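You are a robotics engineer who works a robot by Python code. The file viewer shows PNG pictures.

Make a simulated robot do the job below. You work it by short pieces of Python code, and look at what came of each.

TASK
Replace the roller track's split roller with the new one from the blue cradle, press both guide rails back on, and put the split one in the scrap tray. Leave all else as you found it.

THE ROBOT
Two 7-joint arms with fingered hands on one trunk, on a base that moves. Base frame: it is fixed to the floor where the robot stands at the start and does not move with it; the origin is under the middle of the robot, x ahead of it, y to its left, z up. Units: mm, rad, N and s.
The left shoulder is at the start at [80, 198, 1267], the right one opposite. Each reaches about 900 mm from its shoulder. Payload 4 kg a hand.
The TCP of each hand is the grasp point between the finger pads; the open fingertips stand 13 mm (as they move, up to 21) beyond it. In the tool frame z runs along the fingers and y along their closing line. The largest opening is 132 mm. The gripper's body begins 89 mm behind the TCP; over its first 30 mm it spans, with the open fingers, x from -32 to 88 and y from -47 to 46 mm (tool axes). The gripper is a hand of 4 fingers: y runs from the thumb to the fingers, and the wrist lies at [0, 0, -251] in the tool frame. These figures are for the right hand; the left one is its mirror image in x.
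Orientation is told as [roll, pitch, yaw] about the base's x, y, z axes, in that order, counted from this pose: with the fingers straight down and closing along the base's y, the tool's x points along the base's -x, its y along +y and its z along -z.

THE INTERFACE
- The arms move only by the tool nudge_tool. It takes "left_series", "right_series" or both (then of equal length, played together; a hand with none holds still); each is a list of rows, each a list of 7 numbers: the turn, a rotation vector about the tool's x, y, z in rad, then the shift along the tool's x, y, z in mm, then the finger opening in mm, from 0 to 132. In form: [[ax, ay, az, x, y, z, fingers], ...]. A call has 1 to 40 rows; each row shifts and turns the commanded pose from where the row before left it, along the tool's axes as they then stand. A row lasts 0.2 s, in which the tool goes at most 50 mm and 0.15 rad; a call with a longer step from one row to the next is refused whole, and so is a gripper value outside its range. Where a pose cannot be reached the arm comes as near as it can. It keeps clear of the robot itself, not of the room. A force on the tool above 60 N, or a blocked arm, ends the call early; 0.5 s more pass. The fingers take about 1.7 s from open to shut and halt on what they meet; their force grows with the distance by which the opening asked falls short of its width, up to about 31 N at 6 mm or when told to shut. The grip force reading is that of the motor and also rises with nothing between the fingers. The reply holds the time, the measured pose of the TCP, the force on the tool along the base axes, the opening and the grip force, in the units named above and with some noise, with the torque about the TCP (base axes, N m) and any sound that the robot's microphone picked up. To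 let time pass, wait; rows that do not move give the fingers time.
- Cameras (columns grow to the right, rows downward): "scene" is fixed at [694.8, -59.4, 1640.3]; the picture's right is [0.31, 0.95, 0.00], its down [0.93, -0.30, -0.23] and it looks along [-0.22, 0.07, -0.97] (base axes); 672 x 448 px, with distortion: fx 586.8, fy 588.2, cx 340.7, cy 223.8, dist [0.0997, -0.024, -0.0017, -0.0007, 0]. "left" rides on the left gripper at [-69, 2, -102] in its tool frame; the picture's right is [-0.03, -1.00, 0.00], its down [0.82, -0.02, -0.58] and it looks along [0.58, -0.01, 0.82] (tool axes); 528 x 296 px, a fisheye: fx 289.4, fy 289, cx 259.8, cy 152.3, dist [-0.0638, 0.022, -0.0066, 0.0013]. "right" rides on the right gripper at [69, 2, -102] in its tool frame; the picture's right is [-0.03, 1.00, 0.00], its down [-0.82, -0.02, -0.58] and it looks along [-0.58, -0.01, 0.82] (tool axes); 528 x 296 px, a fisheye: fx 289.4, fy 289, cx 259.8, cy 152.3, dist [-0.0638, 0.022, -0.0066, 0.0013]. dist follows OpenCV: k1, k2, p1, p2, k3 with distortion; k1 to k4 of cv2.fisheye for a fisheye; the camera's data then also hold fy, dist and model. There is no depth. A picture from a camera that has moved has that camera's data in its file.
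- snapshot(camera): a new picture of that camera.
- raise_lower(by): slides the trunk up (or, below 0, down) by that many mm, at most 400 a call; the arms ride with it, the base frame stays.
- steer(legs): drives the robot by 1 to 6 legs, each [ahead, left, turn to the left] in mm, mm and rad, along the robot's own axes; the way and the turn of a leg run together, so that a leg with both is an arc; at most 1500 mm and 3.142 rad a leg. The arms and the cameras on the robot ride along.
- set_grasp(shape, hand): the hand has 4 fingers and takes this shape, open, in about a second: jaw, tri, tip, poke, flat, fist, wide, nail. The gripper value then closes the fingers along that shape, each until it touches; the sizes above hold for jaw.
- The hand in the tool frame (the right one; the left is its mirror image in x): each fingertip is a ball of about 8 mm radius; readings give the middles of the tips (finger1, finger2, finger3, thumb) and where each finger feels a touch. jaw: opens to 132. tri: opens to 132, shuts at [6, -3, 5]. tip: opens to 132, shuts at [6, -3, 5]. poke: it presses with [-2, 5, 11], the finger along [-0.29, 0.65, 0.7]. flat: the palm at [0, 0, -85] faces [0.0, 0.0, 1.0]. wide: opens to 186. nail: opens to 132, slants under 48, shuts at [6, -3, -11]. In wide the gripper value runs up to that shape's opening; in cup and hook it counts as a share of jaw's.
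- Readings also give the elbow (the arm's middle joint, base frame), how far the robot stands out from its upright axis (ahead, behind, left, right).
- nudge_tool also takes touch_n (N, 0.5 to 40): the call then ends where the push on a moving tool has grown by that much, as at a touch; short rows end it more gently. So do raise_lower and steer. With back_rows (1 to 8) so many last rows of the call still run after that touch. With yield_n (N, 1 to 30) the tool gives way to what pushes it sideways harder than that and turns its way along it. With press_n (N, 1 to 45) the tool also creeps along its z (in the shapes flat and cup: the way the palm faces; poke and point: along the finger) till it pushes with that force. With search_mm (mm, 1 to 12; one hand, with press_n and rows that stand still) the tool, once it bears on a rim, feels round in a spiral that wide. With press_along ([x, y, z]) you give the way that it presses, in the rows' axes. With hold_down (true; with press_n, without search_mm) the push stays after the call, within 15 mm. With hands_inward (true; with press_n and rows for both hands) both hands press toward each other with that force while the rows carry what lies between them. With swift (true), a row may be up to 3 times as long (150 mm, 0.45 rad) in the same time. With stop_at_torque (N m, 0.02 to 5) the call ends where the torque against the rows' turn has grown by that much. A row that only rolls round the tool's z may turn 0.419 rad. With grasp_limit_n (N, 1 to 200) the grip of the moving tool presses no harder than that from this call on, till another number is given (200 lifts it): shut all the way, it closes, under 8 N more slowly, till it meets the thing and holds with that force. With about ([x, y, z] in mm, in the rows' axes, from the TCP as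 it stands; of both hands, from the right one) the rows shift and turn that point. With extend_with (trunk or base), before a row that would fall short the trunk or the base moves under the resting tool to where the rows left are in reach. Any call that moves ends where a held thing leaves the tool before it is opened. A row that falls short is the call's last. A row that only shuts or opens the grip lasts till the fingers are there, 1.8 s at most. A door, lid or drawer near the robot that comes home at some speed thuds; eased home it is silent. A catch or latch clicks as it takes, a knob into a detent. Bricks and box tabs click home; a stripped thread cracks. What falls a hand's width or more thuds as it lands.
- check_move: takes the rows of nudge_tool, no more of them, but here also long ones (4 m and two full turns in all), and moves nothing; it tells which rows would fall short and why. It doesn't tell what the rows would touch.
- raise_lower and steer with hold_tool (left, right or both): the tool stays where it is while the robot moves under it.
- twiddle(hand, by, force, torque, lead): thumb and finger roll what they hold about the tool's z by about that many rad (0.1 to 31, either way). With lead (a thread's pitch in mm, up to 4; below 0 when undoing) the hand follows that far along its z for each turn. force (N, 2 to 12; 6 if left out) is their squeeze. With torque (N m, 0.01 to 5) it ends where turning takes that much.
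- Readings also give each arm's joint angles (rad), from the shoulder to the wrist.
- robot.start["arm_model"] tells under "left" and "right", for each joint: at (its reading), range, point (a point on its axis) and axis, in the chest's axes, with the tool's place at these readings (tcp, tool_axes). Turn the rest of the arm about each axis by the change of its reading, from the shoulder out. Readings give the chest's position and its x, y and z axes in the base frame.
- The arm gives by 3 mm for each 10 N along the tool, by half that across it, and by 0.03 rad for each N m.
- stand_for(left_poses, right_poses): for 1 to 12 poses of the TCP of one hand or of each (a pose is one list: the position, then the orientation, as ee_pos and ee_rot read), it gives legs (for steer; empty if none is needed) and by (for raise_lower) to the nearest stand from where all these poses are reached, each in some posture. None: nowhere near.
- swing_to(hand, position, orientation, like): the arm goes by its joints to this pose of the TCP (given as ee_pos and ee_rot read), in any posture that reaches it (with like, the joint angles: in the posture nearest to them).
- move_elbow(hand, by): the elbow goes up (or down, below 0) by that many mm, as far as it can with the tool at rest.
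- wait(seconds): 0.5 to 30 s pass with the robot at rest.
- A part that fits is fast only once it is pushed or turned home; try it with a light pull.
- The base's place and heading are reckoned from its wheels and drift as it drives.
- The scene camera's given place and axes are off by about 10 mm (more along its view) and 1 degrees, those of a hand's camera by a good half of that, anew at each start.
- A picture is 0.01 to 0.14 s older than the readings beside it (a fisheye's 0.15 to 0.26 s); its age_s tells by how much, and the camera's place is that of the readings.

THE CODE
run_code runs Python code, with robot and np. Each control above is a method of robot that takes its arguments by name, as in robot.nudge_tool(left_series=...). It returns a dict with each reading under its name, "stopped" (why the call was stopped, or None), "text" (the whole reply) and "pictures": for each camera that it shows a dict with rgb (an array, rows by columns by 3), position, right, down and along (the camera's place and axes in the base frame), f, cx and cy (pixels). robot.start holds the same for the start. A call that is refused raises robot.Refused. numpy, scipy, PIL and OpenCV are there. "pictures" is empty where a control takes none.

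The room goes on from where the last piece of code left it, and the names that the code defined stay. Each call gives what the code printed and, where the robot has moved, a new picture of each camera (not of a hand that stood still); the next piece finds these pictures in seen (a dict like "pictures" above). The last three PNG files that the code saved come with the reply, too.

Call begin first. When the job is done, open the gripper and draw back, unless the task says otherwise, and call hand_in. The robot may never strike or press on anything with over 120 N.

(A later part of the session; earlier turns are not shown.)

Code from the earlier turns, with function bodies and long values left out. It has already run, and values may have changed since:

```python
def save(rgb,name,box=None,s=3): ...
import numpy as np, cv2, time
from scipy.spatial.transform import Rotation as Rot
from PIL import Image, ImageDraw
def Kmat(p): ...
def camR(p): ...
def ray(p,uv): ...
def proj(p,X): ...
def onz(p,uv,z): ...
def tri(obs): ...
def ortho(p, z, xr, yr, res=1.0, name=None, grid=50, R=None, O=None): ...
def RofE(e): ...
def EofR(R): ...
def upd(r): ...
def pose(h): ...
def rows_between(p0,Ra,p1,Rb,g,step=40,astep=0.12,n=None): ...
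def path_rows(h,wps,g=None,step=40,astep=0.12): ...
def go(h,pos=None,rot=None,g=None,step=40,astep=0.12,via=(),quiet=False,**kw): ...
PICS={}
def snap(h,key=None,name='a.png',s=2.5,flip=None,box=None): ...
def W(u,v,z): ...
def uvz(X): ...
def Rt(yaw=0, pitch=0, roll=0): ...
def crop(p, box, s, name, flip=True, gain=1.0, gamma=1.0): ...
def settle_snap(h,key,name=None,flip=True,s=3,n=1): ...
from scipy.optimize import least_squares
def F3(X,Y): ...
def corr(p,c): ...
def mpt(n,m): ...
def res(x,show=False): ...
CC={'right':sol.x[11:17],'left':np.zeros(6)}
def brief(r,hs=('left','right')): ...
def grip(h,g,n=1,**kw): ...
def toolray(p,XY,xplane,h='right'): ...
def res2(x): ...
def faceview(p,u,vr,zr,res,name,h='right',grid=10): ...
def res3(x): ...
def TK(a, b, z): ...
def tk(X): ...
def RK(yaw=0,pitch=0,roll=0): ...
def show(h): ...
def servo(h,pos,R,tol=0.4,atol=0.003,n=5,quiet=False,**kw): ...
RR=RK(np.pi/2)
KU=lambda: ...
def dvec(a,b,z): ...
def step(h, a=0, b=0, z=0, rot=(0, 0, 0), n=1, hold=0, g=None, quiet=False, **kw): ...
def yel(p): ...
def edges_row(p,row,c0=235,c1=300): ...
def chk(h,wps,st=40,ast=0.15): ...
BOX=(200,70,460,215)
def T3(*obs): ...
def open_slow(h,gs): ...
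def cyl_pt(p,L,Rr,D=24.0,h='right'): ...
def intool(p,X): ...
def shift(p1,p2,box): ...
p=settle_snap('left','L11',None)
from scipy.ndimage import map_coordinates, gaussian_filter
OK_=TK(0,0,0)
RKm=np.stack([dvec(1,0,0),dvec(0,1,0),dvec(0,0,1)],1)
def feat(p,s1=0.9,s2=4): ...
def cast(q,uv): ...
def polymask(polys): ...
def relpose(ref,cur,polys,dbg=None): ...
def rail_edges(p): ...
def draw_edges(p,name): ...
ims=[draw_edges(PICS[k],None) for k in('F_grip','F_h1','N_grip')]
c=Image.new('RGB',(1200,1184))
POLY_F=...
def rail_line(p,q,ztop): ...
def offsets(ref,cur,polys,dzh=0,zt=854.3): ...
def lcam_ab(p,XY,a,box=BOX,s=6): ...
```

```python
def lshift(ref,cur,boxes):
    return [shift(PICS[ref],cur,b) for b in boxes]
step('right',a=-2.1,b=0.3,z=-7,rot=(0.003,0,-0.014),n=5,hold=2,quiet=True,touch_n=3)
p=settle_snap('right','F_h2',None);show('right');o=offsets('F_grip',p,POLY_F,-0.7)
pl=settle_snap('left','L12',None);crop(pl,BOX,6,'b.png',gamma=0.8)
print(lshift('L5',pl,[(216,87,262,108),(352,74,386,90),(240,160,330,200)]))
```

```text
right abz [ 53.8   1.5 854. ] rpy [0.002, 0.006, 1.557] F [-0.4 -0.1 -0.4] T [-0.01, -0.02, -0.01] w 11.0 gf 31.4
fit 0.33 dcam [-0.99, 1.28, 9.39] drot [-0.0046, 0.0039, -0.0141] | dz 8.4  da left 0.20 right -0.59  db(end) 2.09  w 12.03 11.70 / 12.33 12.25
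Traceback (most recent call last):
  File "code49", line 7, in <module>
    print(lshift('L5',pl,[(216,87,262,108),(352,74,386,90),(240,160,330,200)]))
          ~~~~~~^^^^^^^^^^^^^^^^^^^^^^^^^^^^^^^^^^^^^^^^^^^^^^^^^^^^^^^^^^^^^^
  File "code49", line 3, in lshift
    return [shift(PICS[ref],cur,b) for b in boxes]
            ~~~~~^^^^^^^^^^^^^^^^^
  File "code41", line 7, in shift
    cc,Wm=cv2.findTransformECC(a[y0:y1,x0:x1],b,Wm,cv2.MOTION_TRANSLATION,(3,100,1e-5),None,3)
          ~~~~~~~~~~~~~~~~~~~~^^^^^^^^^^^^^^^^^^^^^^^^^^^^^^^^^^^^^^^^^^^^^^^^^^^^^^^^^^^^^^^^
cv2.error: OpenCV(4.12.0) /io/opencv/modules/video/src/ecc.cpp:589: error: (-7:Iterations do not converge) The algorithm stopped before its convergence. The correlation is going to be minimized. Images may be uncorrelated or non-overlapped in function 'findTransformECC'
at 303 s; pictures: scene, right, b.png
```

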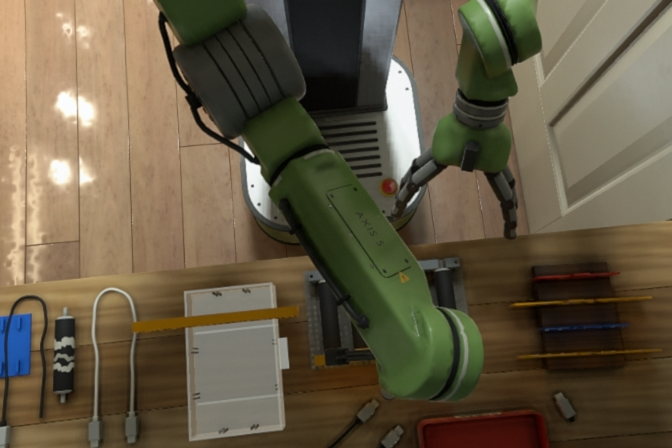

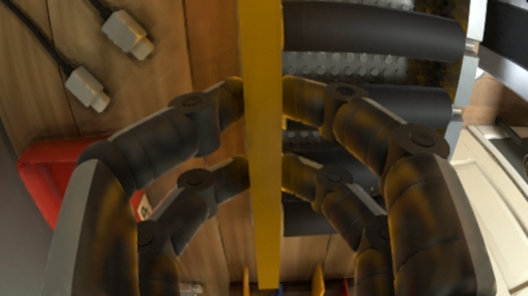

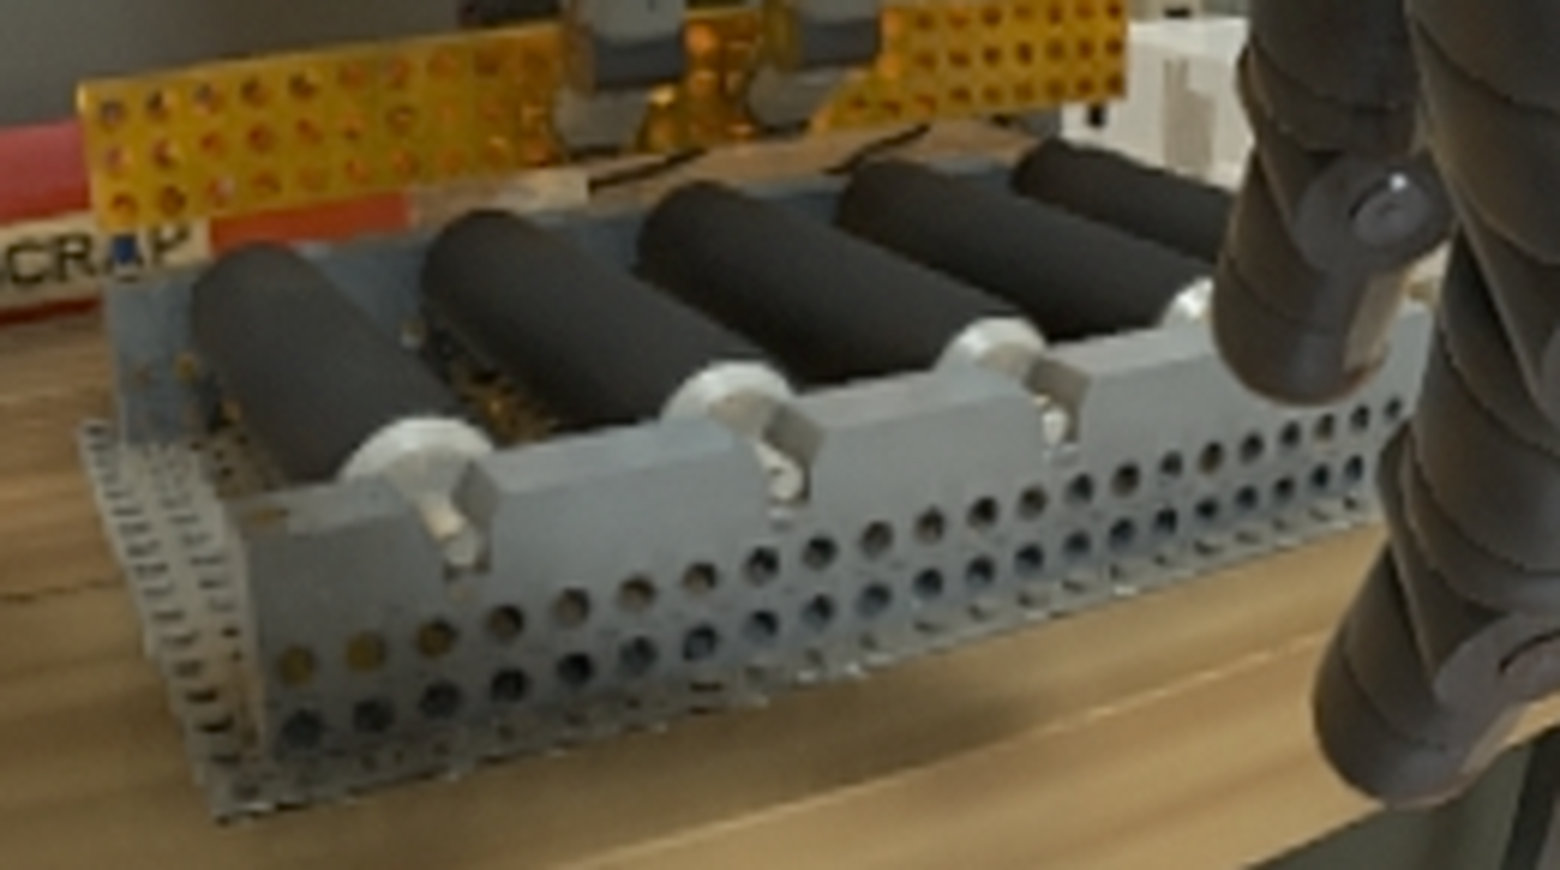

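```python
r=step('right',a=0.2,z=-12,rot=(0.005,0,0.002),n=16,touch_n=4)
upd(robot.wait(seconds=0.5));show('right')
p=settle_snap('right','F_h3',None);o=offsets('F_grip',p,POLY_F,-0.2)
pl=settle_snap('left','L13',None);crop(pl,BOX,6,'b.png',gamma=0.8)
```

```text
STOPPED: stopped in row 11 (right hand): the force on the tool changed by as much as was asked; the commanded pose now lies on the row's line, as far along as the tool got
right abz [ 53.6   0.9 850.4] rpy [0.002, 0.004, 1.559] F [-1.1  0.6  0.7] T [0.06, 0.01, 0.02] w 11.0 gf 30.9
   > right_touch: [[17.3, 6.9, 4.3], [-18.1, 5.8, 4.2], [-18.6, -6.6, 3.5], [18.9, -6.4, 4.1]]
   > stopped in row 11 (right hand): the force on the tool changed by as much as was asked; the commanded pose now lies on the row's line, as far along as the tool got
right abz [ 53.6   1.  850.4] rpy [0.002, 0.004, 1.557] F [-0.7 -0.1  0.3] T [0.03, 0.02, 0.1] w 11.0 gf 30.5
fit 0.29 dcam [-1.05, 1.46, 4.76] drot [-0.0031, 0.0042, -0.013] | dz 4.4  da left -0.30 right -0.35  db(end) 1.55  w 12.03 11.70 / 12.29 12.07
at 307 s; pictures: scene, right, b.png
```

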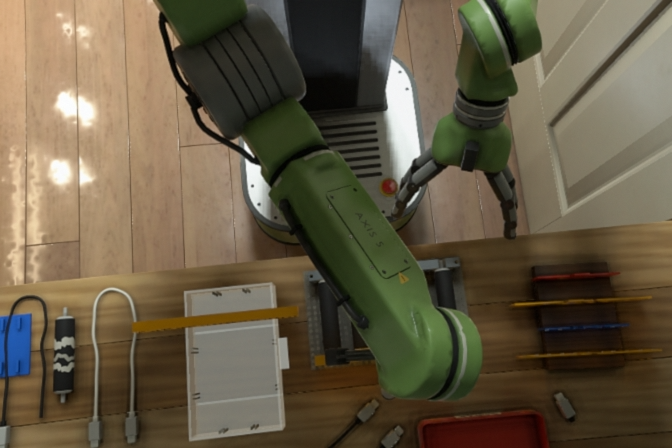

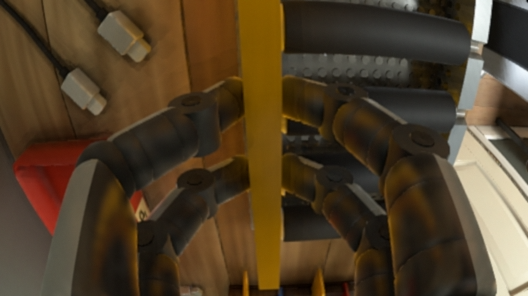

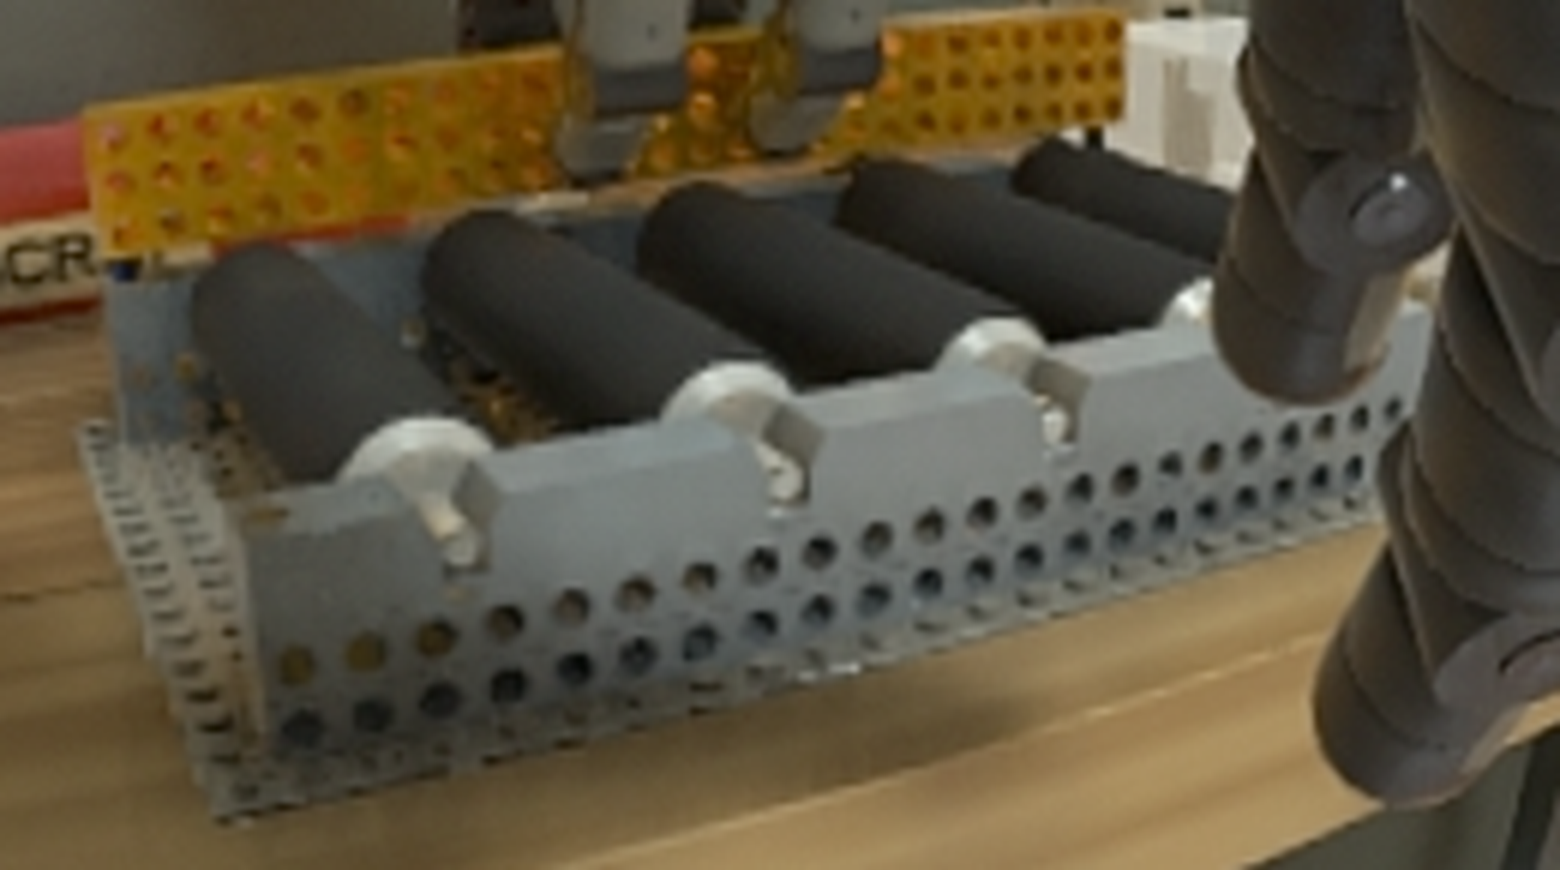

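```python
r=step('right',n=1,hold=9,press_n=8)
p=settle_snap('right','F_h4',None);show('right');o=offsets('F_grip',p,POLY_F,0)
pl=settle_snap('left','L14',None);crop(pl,BOX,6,'b.png',gamma=0.8)
```

```text
right abz [ 53.6   1.2 843.3] rpy [0.0, 0.004, 1.559] F [-3.3  0.4  5. ] T [0.02, 0.06, 0.05] w 11.4 gf 30.9
   > right_touch: [[18.2, 5.5, 4.2], [-18.0, 6.2, 4.2], [-18.8, -6.5, 4.6], [18.9, -7.1, 4.5]]
   > heard: snap
right abz [ 53.6   1.2 843.3] rpy [0.0, 0.004, 1.559] F [-4.5 -0.1  8.2] T [0.02, 0.07, 0.05] w 11.4 gf 31.1
fit 0.25 dcam [-1.07, 1.65, -1.58] drot [-0.0029, 0.0043, -0.0125] | dz -1.8  da left 0.25 right -0.34  db(end) 2.54  w 12.03 11.70 / 12.37 11.94
at 310 s; pictures: scene, right, b.png
```

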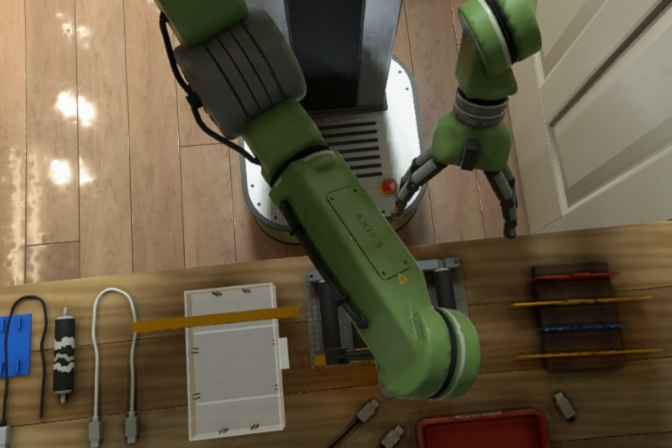

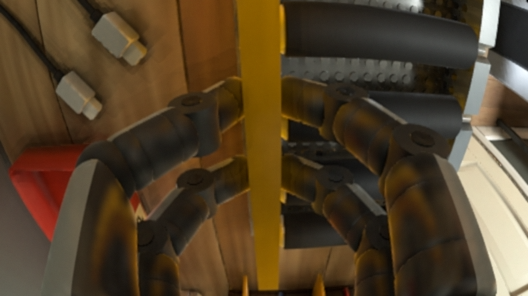

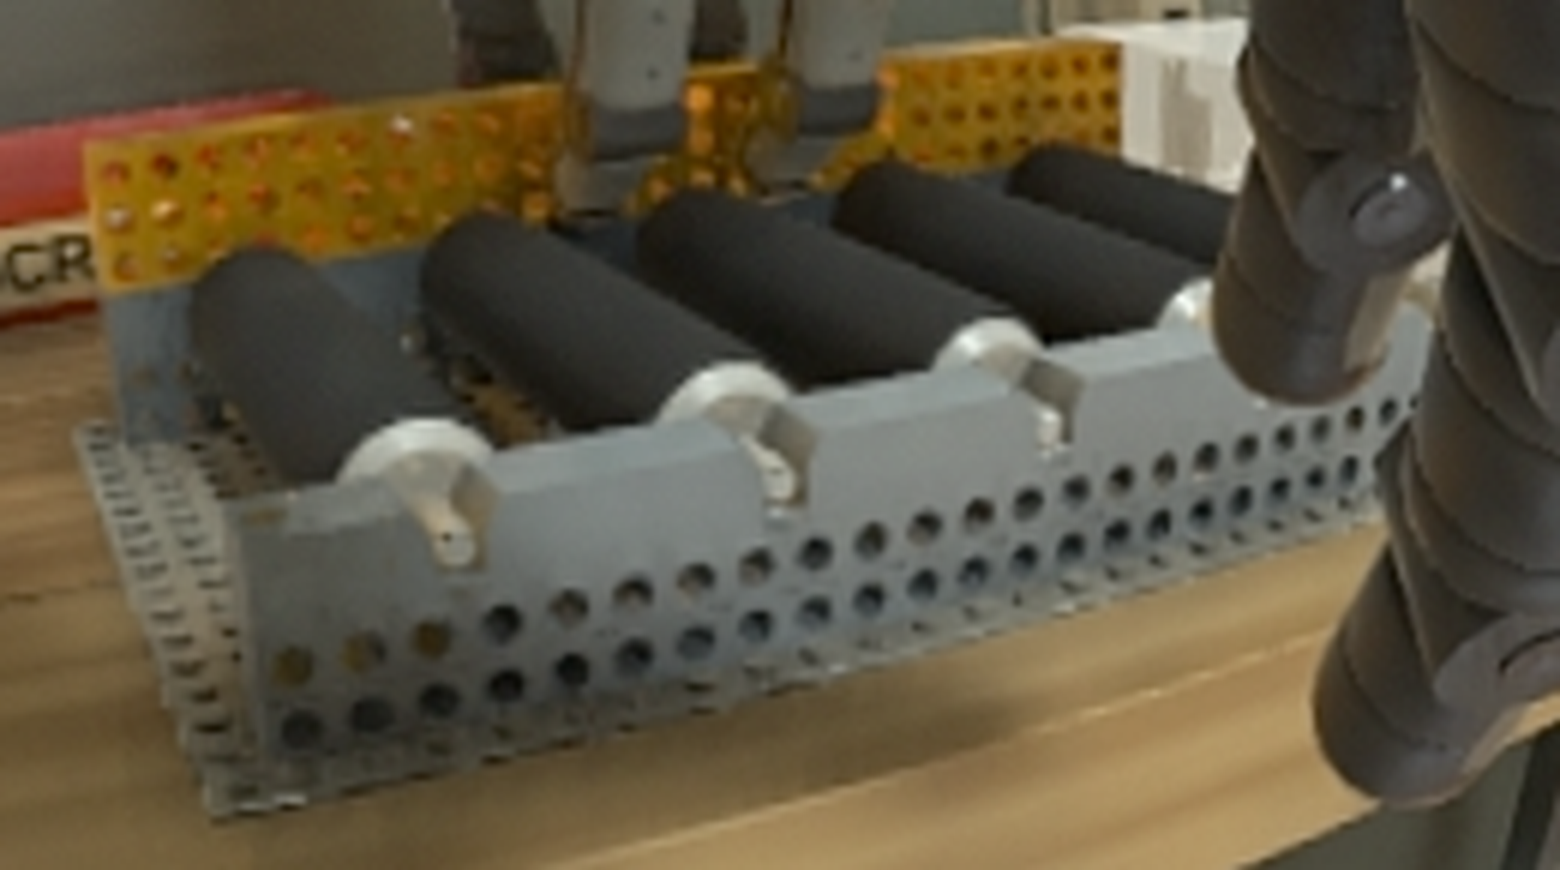

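```python
open_slow('right',[6,9,13,13,17,17,22,30])
p=settle_snap('right','F_done',None);show('right')
r=step('right',z=65,n=7)
pl=settle_snap('left','L15',None);crop(pl,BOX,6,'a.png',gamma=0.8)
print(lshift('L10',pl,[(240,160,330,200),(330,140,400,170)]))
go('right',TK(-10,-224.4,910),RR,step=25)
go('right',TK(-10,-224.4,890),RR,step=10)
go('right',TK(-10,-224.4,861),RR,step=5,touch_n=2)
p=settle_snap('right','regN1','b.png');show('right')
```

```text
right abz [ 54.    0.8 843.4] rpy [0.002, 0.006, 1.557] F [-0.4  0.4  0.5] T [-0.02, 0.01, -0.02] w 30.5 gf 0.0
right abz [ 54.    0.8 843.4] rpy [0.002, 0.006, 1.557] F [ 0.  -0.3  0.4] T [-0.01, 0.02, 0.02] w 30.9 gf 0.0
right abz [ 54.7  -0.3 904.6] rpy [0.003, -0.004, 1.556] F [0.2 0.7 0. ] T [0.01, -0.01, -0.01] w 30.9 gf 0.2
[[0.26, -0.01, 0.99], [0.25, -0.12, 0.99]]
right abz [ -10.4 -224.5  911.2] rpy [-0.003, -0.002, 1.575] F [0.7 0.1 0. ] T [0.03, 0.01, -0.02] w 30.9 gf 0.0
right abz [ -10.  -223.3  888.3] rpy [0.002, 0.006, 1.567] F [0.4 0.3 0. ] T [0.03, 0.01, 0.03] w 30.9 gf 0.0
right abz [ -10.7 -226.5  861.1] rpy [0.002, -0.002, 1.577] F [-0.2  0.3  0.2] T [-0.01, -0.01, 0.01] w 30.9 gf 0.1
right abz [ -11.  -226.4  861.6] rpy [0.002, -0.002, 1.577] F [-0.2  0.1  0.5] T [-0.01, -0.02, 0.01] w 30.9 gf 0.1
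at 322 s; pictures: scene, right, a.png, b.png
```

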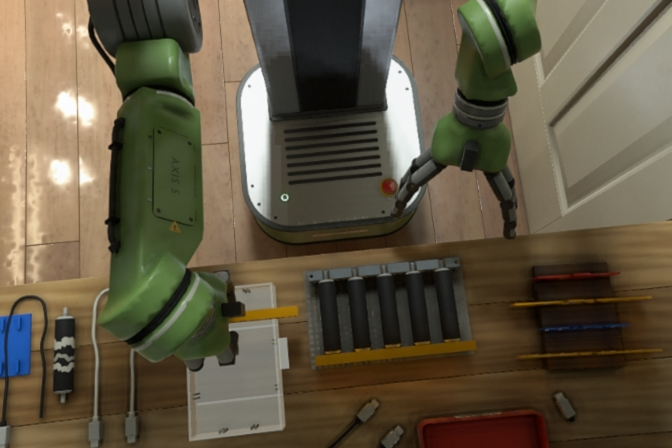

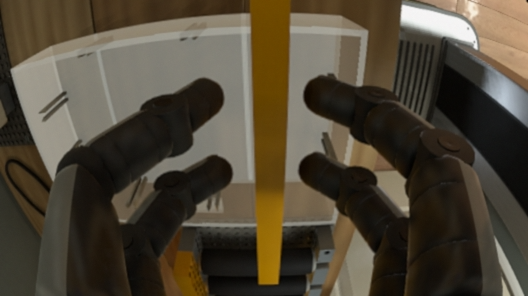

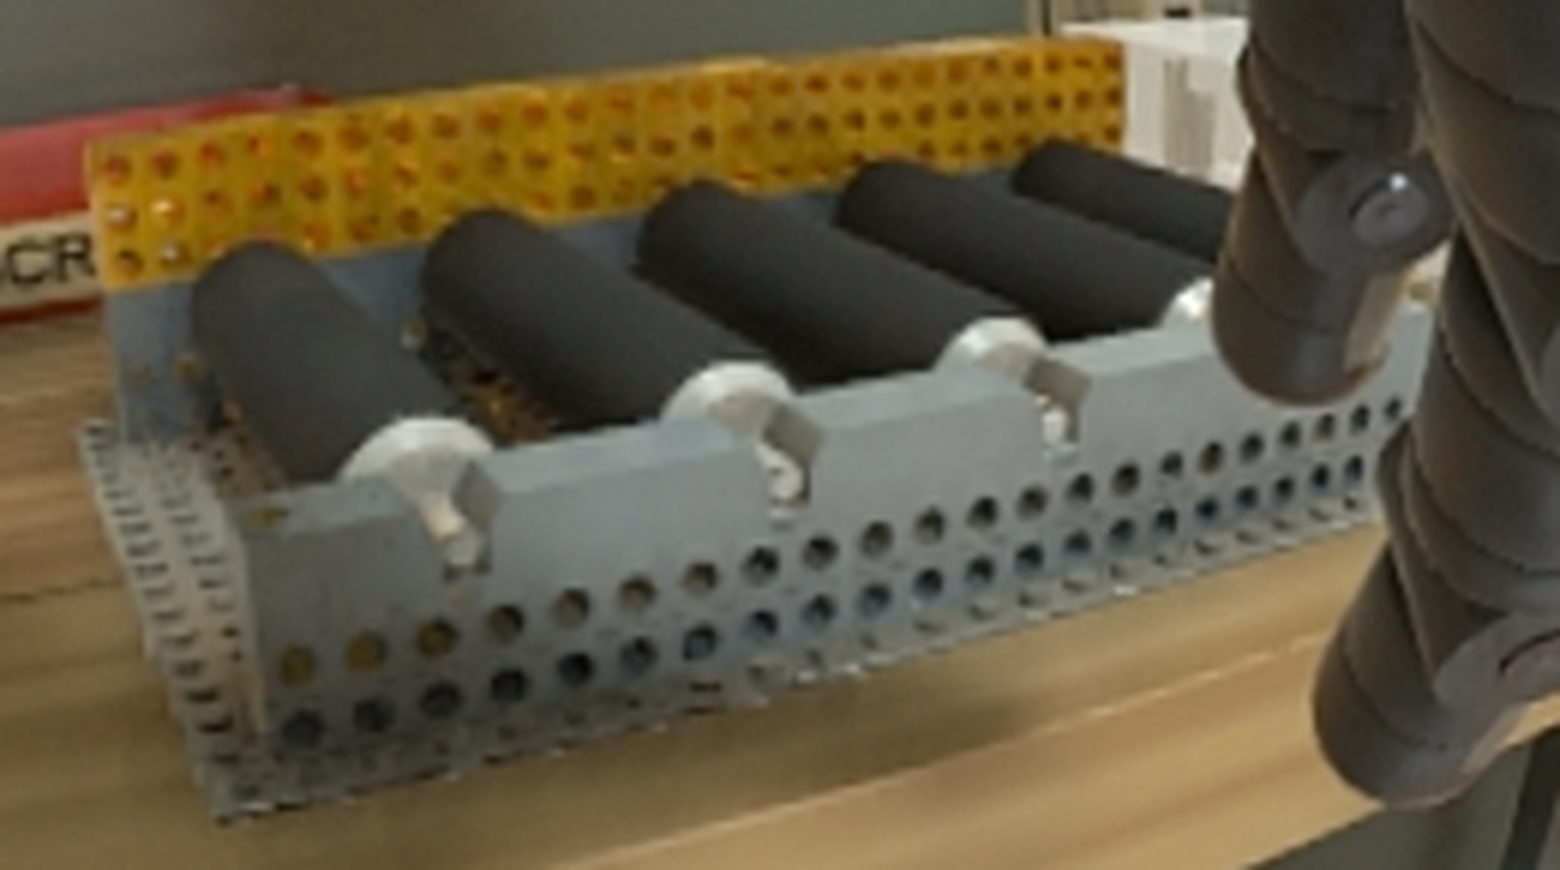

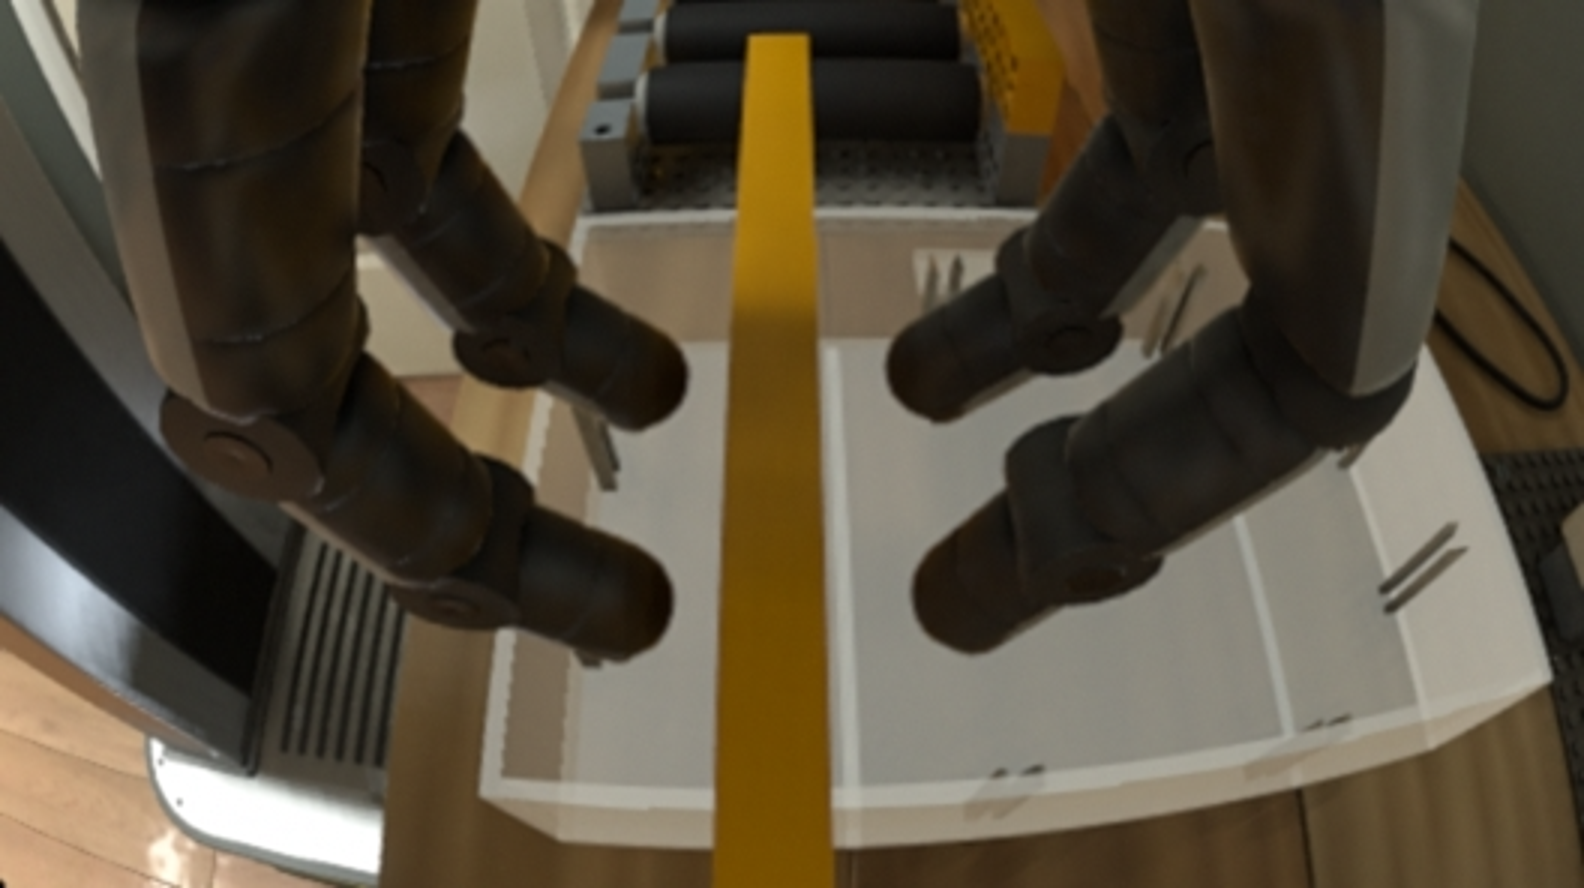

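```python
step('right',a=-2,rot=(0,0,-0.005),n=2,hold=2)
p=settle_snap('right','regN2',None);E,e=rail_edges(p);print(E[[0,17,20,-1]],e)
grip('right',0,grasp_limit_n=6)
grip('right',0,n=3,grasp_limit_n=200)
p=settle_snap('right','regN3',None);show('right')
step('right',z=12,n=6)
go('right',TK(-12,-225,905),RR,step=10)
go('right',TK(-56.5,-1,905),RR,step=20)
go('right',TK(-56.5,-1,864),RR,step=6,touch_n=2)
p=settle_snap('right','N_h1','a.png');show('right')
pl=settle_snap('left','L16',None);crop(pl,BOX,6,'b.png',gamma=0.8)
POLY_N=[[(880,700),(1000,690),(1020,880),(880,880)],[(1090,630),(1230,510),(1400,450),(1560,880),(1330,880),(1325,660),(1100,675)],[(835,20),(1020,20),(1020,150),(935,230),(835,280)]]
o=offsets('N_grip',p,POLY_N,0)
o=offsets('N_grip',PICS['N_pre'],POLY_N,0)
```

```text
right abz [ -11.7 -226.3  862.4] rpy [0.004, -0.001, 1.568] F [ 0.1 -0.1 -0.1] T [0.02, 0.02, -0.02] w 30.9 gf 0.0
[[  2.  241.6 281.1]
 [ 70.  245.9 280.3]
 [136.  249.1 279.9]
 [265.  254.4 277.7]] 284.63559789626896
right abz [ -11.6 -226.2  862.3] rpy [0.004, -0.001, 1.568] F [0.2 0.1 0. ] T [-0.03, -0.06, 0.04] w 11.6 gf 5.9
   > right_touch: [[18.0, 5.4, 5.0], [-18.6, 5.2, 5.3], [-18.3, -7.8, 4.5], [17.2, -7.1, 4.4]]
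right abz [ -11.6 -226.2  862.4] rpy [0.004, -0.001, 1.568] F [-0.  -0.1 -0.2] T [0.02, -0.01, 0.03] w 10.8 gf 30.1
   > right_touch: [[19.4, 5.6, 3.2], [-18.1, 5.3, 4.0], [-18.7, -7.7, 4.1], [18.0, -6.6, 4.2]]
right abz [ -11.6 -226.2  862.4] rpy [0.004, -0.001, 1.568] F [-0.4  0.1 -0. ] T [0.02, 0.02, -0.01] w 10.7 gf 31.3
right abz [ -12.5 -225.4  874.3] rpy [0.004, -0.001, 1.568] F [-0.1 -0.4 -0.2] T [-0.01, 0.04, 0.0] w 10.7 gf 31.4
   > right_touch: [[18.8, 5.7, 3.5], [-18.3, 4.9, 3.6], [-17.9, -8.6, 4.4], [17.9, -7.4, 3.8]]
right abz [ -12.1 -224.4  905.8] rpy [-0.007, -0.002, 1.574] F [-0.3 -0.3 -0.2] T [0.0, -0.02, -0.01] w 10.7 gf 31.0
   > right_touch: [[18.5, 6.0, 3.9], [-18.2, 4.8, 3.4], [-19.3, -8.4, 3.9], [18.1, -7.4, 3.8]]
right abz [-55.7  -1.2 905.1] rpy [0.002, 0.005, 1.566] F [0.  0.3 0. ] T [-0.02, 0.03, -0.01] w 10.7 gf 31.1
   > right_touch: [[19.2, 6.3, 3.7], [-17.5, 4.7, 3.8], [-18.2, -8.2, 4.5], [18.5, -6.8, 4.0]]
right abz [-55.3  -1.7 862.8] rpy [-0.006, -0.006, 1.575] F [ 0.2  0.5 -0.8] T [-0.02, 0.01, -0.01] w 11.2 gf 30.6
   > right_touch: [[19.0, 6.1, 4.3], [-18.4, 4.9, 4.2], [-19.0, -7.3, 4.3], [18.1, -7.3, 3.7]]
right abz [-55.4  -1.5 862.7] rpy [-0.006, -0.006, 1.575] F [-0.1 -0.2 -0.4] T [0.01, 0.01, -0.03] w 11.2 gf 31.5
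fit 0.99 dcam [-3.78, -1.35, 13.93] drot [0.0076, -0.0246, -0.0019] | dz 14.4  da left 2.80 right -0.91  db(end) 1.90  w 12.61 11.67 / 12.75 12.83
fit 0.53 dcam [-0.05, 0.65, 0.51] drot [-0.0002, -0.0029, -0.001] | dz 0.5  da left -0.12 right 0.07  db(end) -0.80  w 12.61 11.67 / 12.57 11.71
at 336 s; pictures: scene, right, a.png, b.png
```

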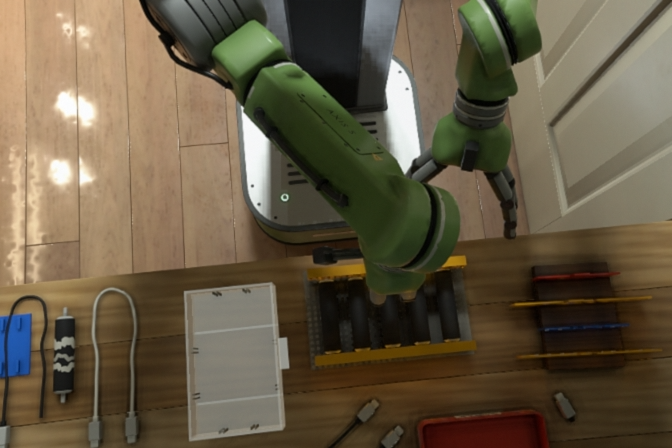

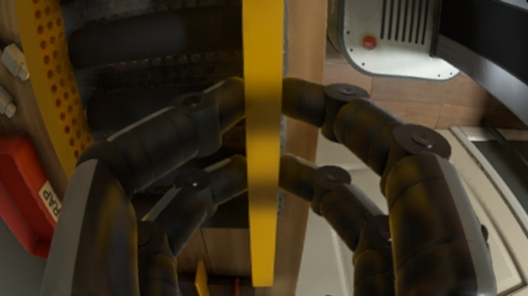

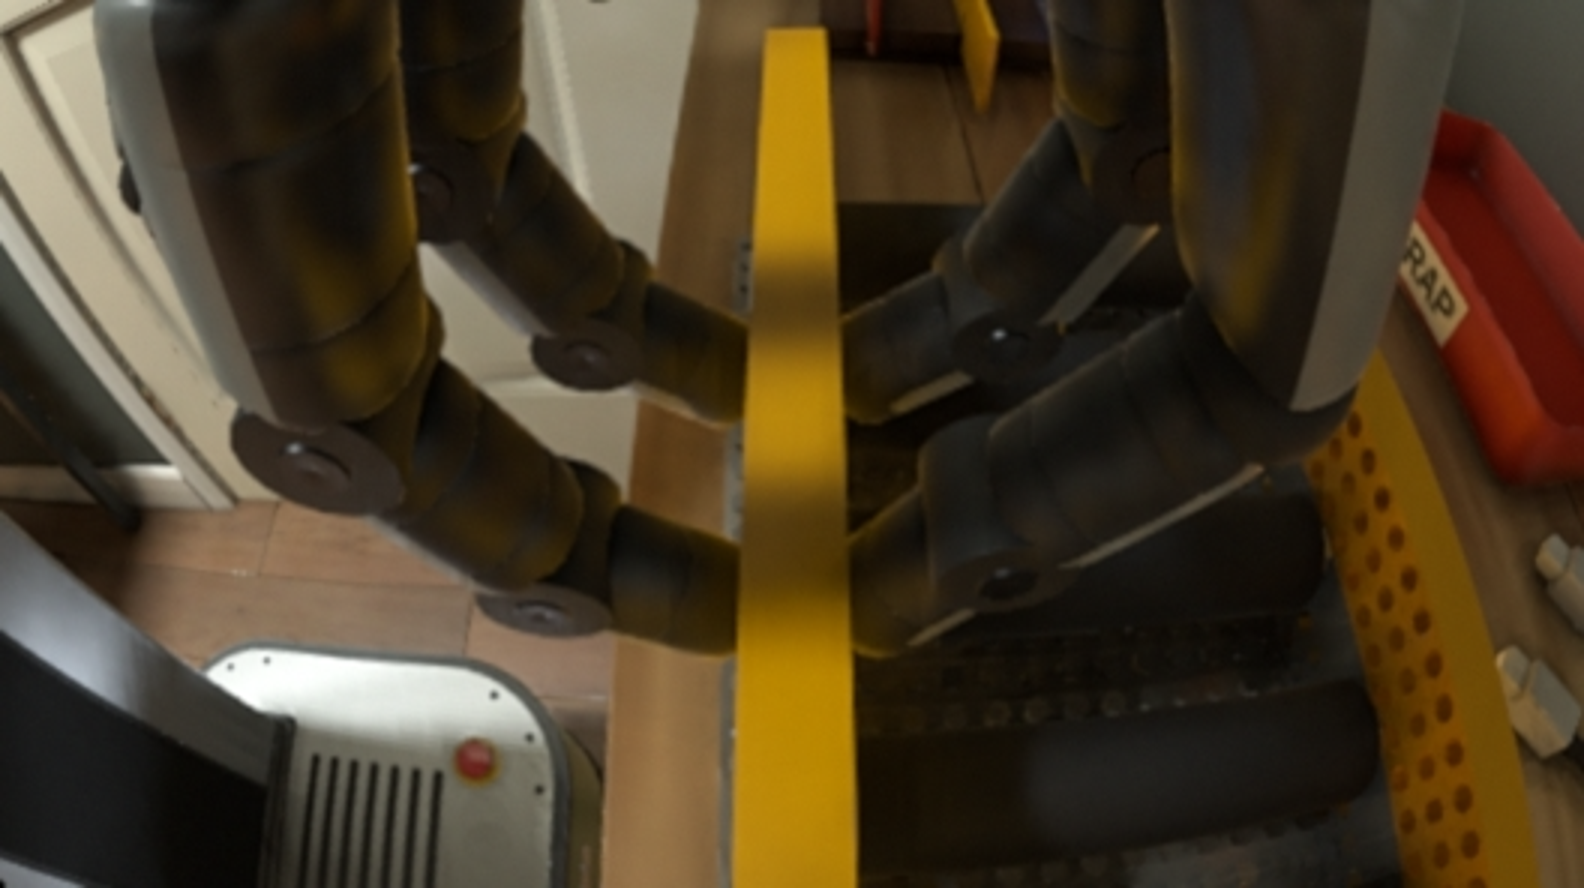

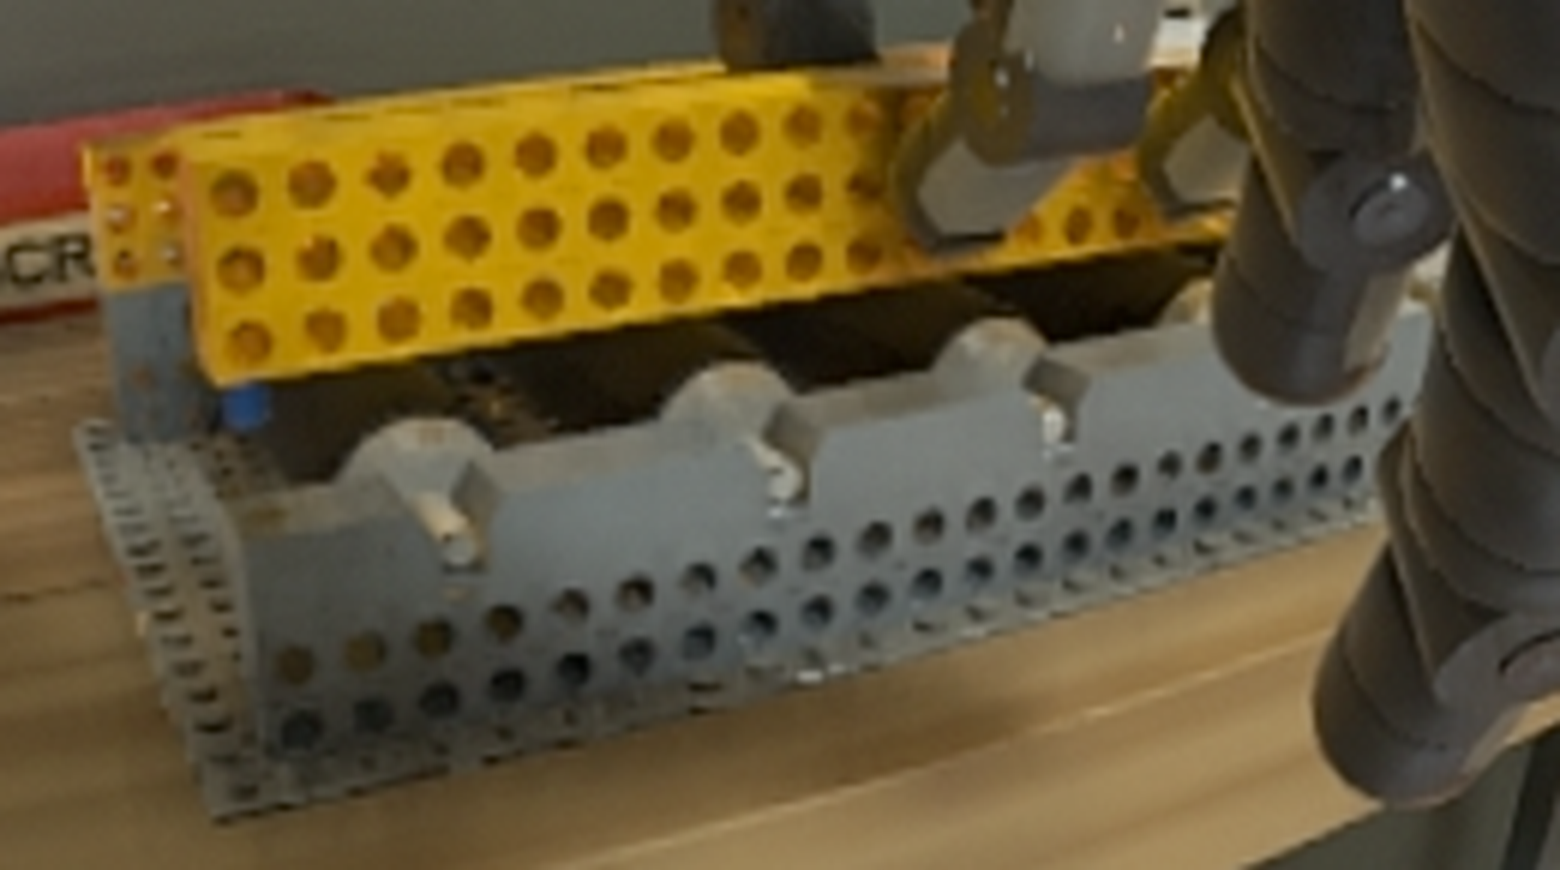

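```python
def cast2(q,uv):
    o=tk(q['position']);d=ray(q,uv)@RKm
    X,lab=cast(q,uv);t=np.linalg.norm(X-o,axis=1)
    off=(lab==0)&(X[:,0]<EDGE);t=np.where(off,np.minimum((150-o[2])/d[:,2],(500-o[1])/np.maximum(d[:,1],1e-3)),t)
    t1=(np.array((49.6,-104,830))-o)/d;t2=(np.array((61.6,104,854.3))-o)/d
    tn=np.minimum(t1,t2).max(1);tf=np.maximum(t1,t2).min(1);m=(tn<tf)&(tn>0)&(tn<t);t=np.where(m,tn,t)
    return o+d*t[:,None],lab
q=corr(PICS['N_grip'],CC['right']);EDGE=tk(onz(q,F3(590,800),801))[0];print(EDGE,tk(onz(q,F3(680,60),801)))
def relpose(ref,cur,polys,dbg=None):
    qr=corr(ref,CC['right']);qc=corr(cur,CC['right'])
    m=polymask(polys);vv,uu=np.nonzero(m);uv=np.c_[uu,vv].astype(float)
    fr=feat(ref);gy,gx=np.gradient(fr);k=np.hypot(gx,gy)[vv,uu]>0.012;uv=uv[k];uu=uu[k];vv=vv[k]
    X,lab=cast2(qr,uv);o=tk(qr['position'])
    for du,dv in((3,0),(-3,0),(0,3),(0,-3)):
        X2,l2=cast2(qr,uv+(du,dv))
        d1=np.linalg.norm(X-o,axis=1);d2=np.linalg.norm(X2-o,axis=1);mm=d2<d1-12
        X[mm]=o+(X[mm]-o)*(d2[mm]/d1[mm])[:,None]
    Xb=X@RKm.T+OK_;x=np.zeros(6)
    for s1,s2 in((2.0,6),(1.4,4),(0.9,3)):
        fr=feat(ref,s1,s2)[vv,uu];fc=feat(cur,s1,s2)
        def rs(x):
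            w=proj(corr(qc,x*[1,1,1,.005,.005,.005]),Xb)
            ins=(w[:,0]>2)&(w[:,0]<525)&(w[:,1]>2)&(w[:,1]<293)
            val=map_coordinates(fc,[w[:,1],w[:,0]],order=1,mode='nearest')
            return np.r_[(val-fr)*ins,x*0.05]
        so=least_squares(rs,x,loss='cauchy',f_scale=0.04,jac='3-point');x=so.x
    q=corr(qc,x*[1,1,1,.005,.005,.005])
    if dbg:
        w=proj(q,Xb).round().astype(int);im=cur['rgb'].copy();ok=(w[:,0]>=0)&(w[:,0]<528)&(w[:,1]>=0)&(w[:,1]<296)
        s=ok&(fr<-0.04);im[w[s,1],w[s,0]]=(0,255,255);s=ok&(fr>0.04);im[w[s,1],w[s,0]]=(255,0,255)
        Image.fromarray(im[::-1,::-1]).resize((1584,888),0).save(dbg)
    return qr,q,x,np.sqrt(np.mean(so.fun**2))/np.std(fr)
POLY_N=[[(1290,520),(1400,450),(1450,470),(1570,880),(1370,880)],[(835,120),(990,110),(940,200),(835,200)],[(230,640),(640,680),(630,880),(380,880)],[(560,10),(720,10),(700,240),(640,220)],[(860,690),(1000,690),(1000,880),(860,880)]]
for k in('N_pre','N_pull','N_pull2','N_pull3','N_h1'):
    print(k,tk(PICS[k]['tcp']));o=offsets('N_grip',PICS[k],POLY_N,0)
_=relpose(PICS['N_grip'],PICS['N_h1'],POLY_N,'a.png')
ims=[draw_edges(PICS[k],None) for k in('N_grip','N_h1','N_pull2')]
c=Image.new('RGB',(1200,1184));[c.paste(im,(400*i,0)) for i,im in enumerate(ims)];c.save('b.png')
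```

```text
-90.79991575998163 [-91.2 184.9 801. ]
N_pre [-55.1  -0.2 847.5]
fit 0.19 dcam [0.29, 0.74, 0.8] drot [-0.0011, 0.0002, -0.0012] | dz 0.7  da left -0.02 right 0.12  db(end) -0.97  w 12.61 11.67 / 12.57 11.70
N_pull [-56.5   0.8 853.9]
fit 0.24 dcam [-0.52, 1.17, 5.97] drot [-0.0009, 0.0002, -0.0009] | dz 5.9  da left 0.28 right -1.14  db(end) -8.95  w 12.61 11.67 / 12.44 12.19
N_pull2 [-58.3   1.  855.8]
fit 0.31 dcam [-1.4, 1.23, 8.82] drot [-0.0015, 0.0003, -0.0027] | dz 8.7  da left -0.24 right -2.26  db(end) -10.09  w 12.61 11.67 / 12.42 11.78
N_pull3 [-55.6  -0.1 874.1]
fit 0.46 dcam [-0.18, 0.84, 27.82] drot [-0.0006, 0.001, -0.0023] | dz 27.8  da left 0.13 right -0.66  db(end) -10.17  w 12.61 11.67 / 12.12 12.31
N_h1 [-55.4  -1.5 862.7]
fit 0.51 dcam [-0.33, -0.5, 15.94] drot [0.0038, 0.0011, -0.0057] | dz 16.2  da left 4.34 right 0.14  db(end) 1.68  w 12.61 11.67 / 12.77 13.06
at 336 s; pictures: a.png, b.png
```

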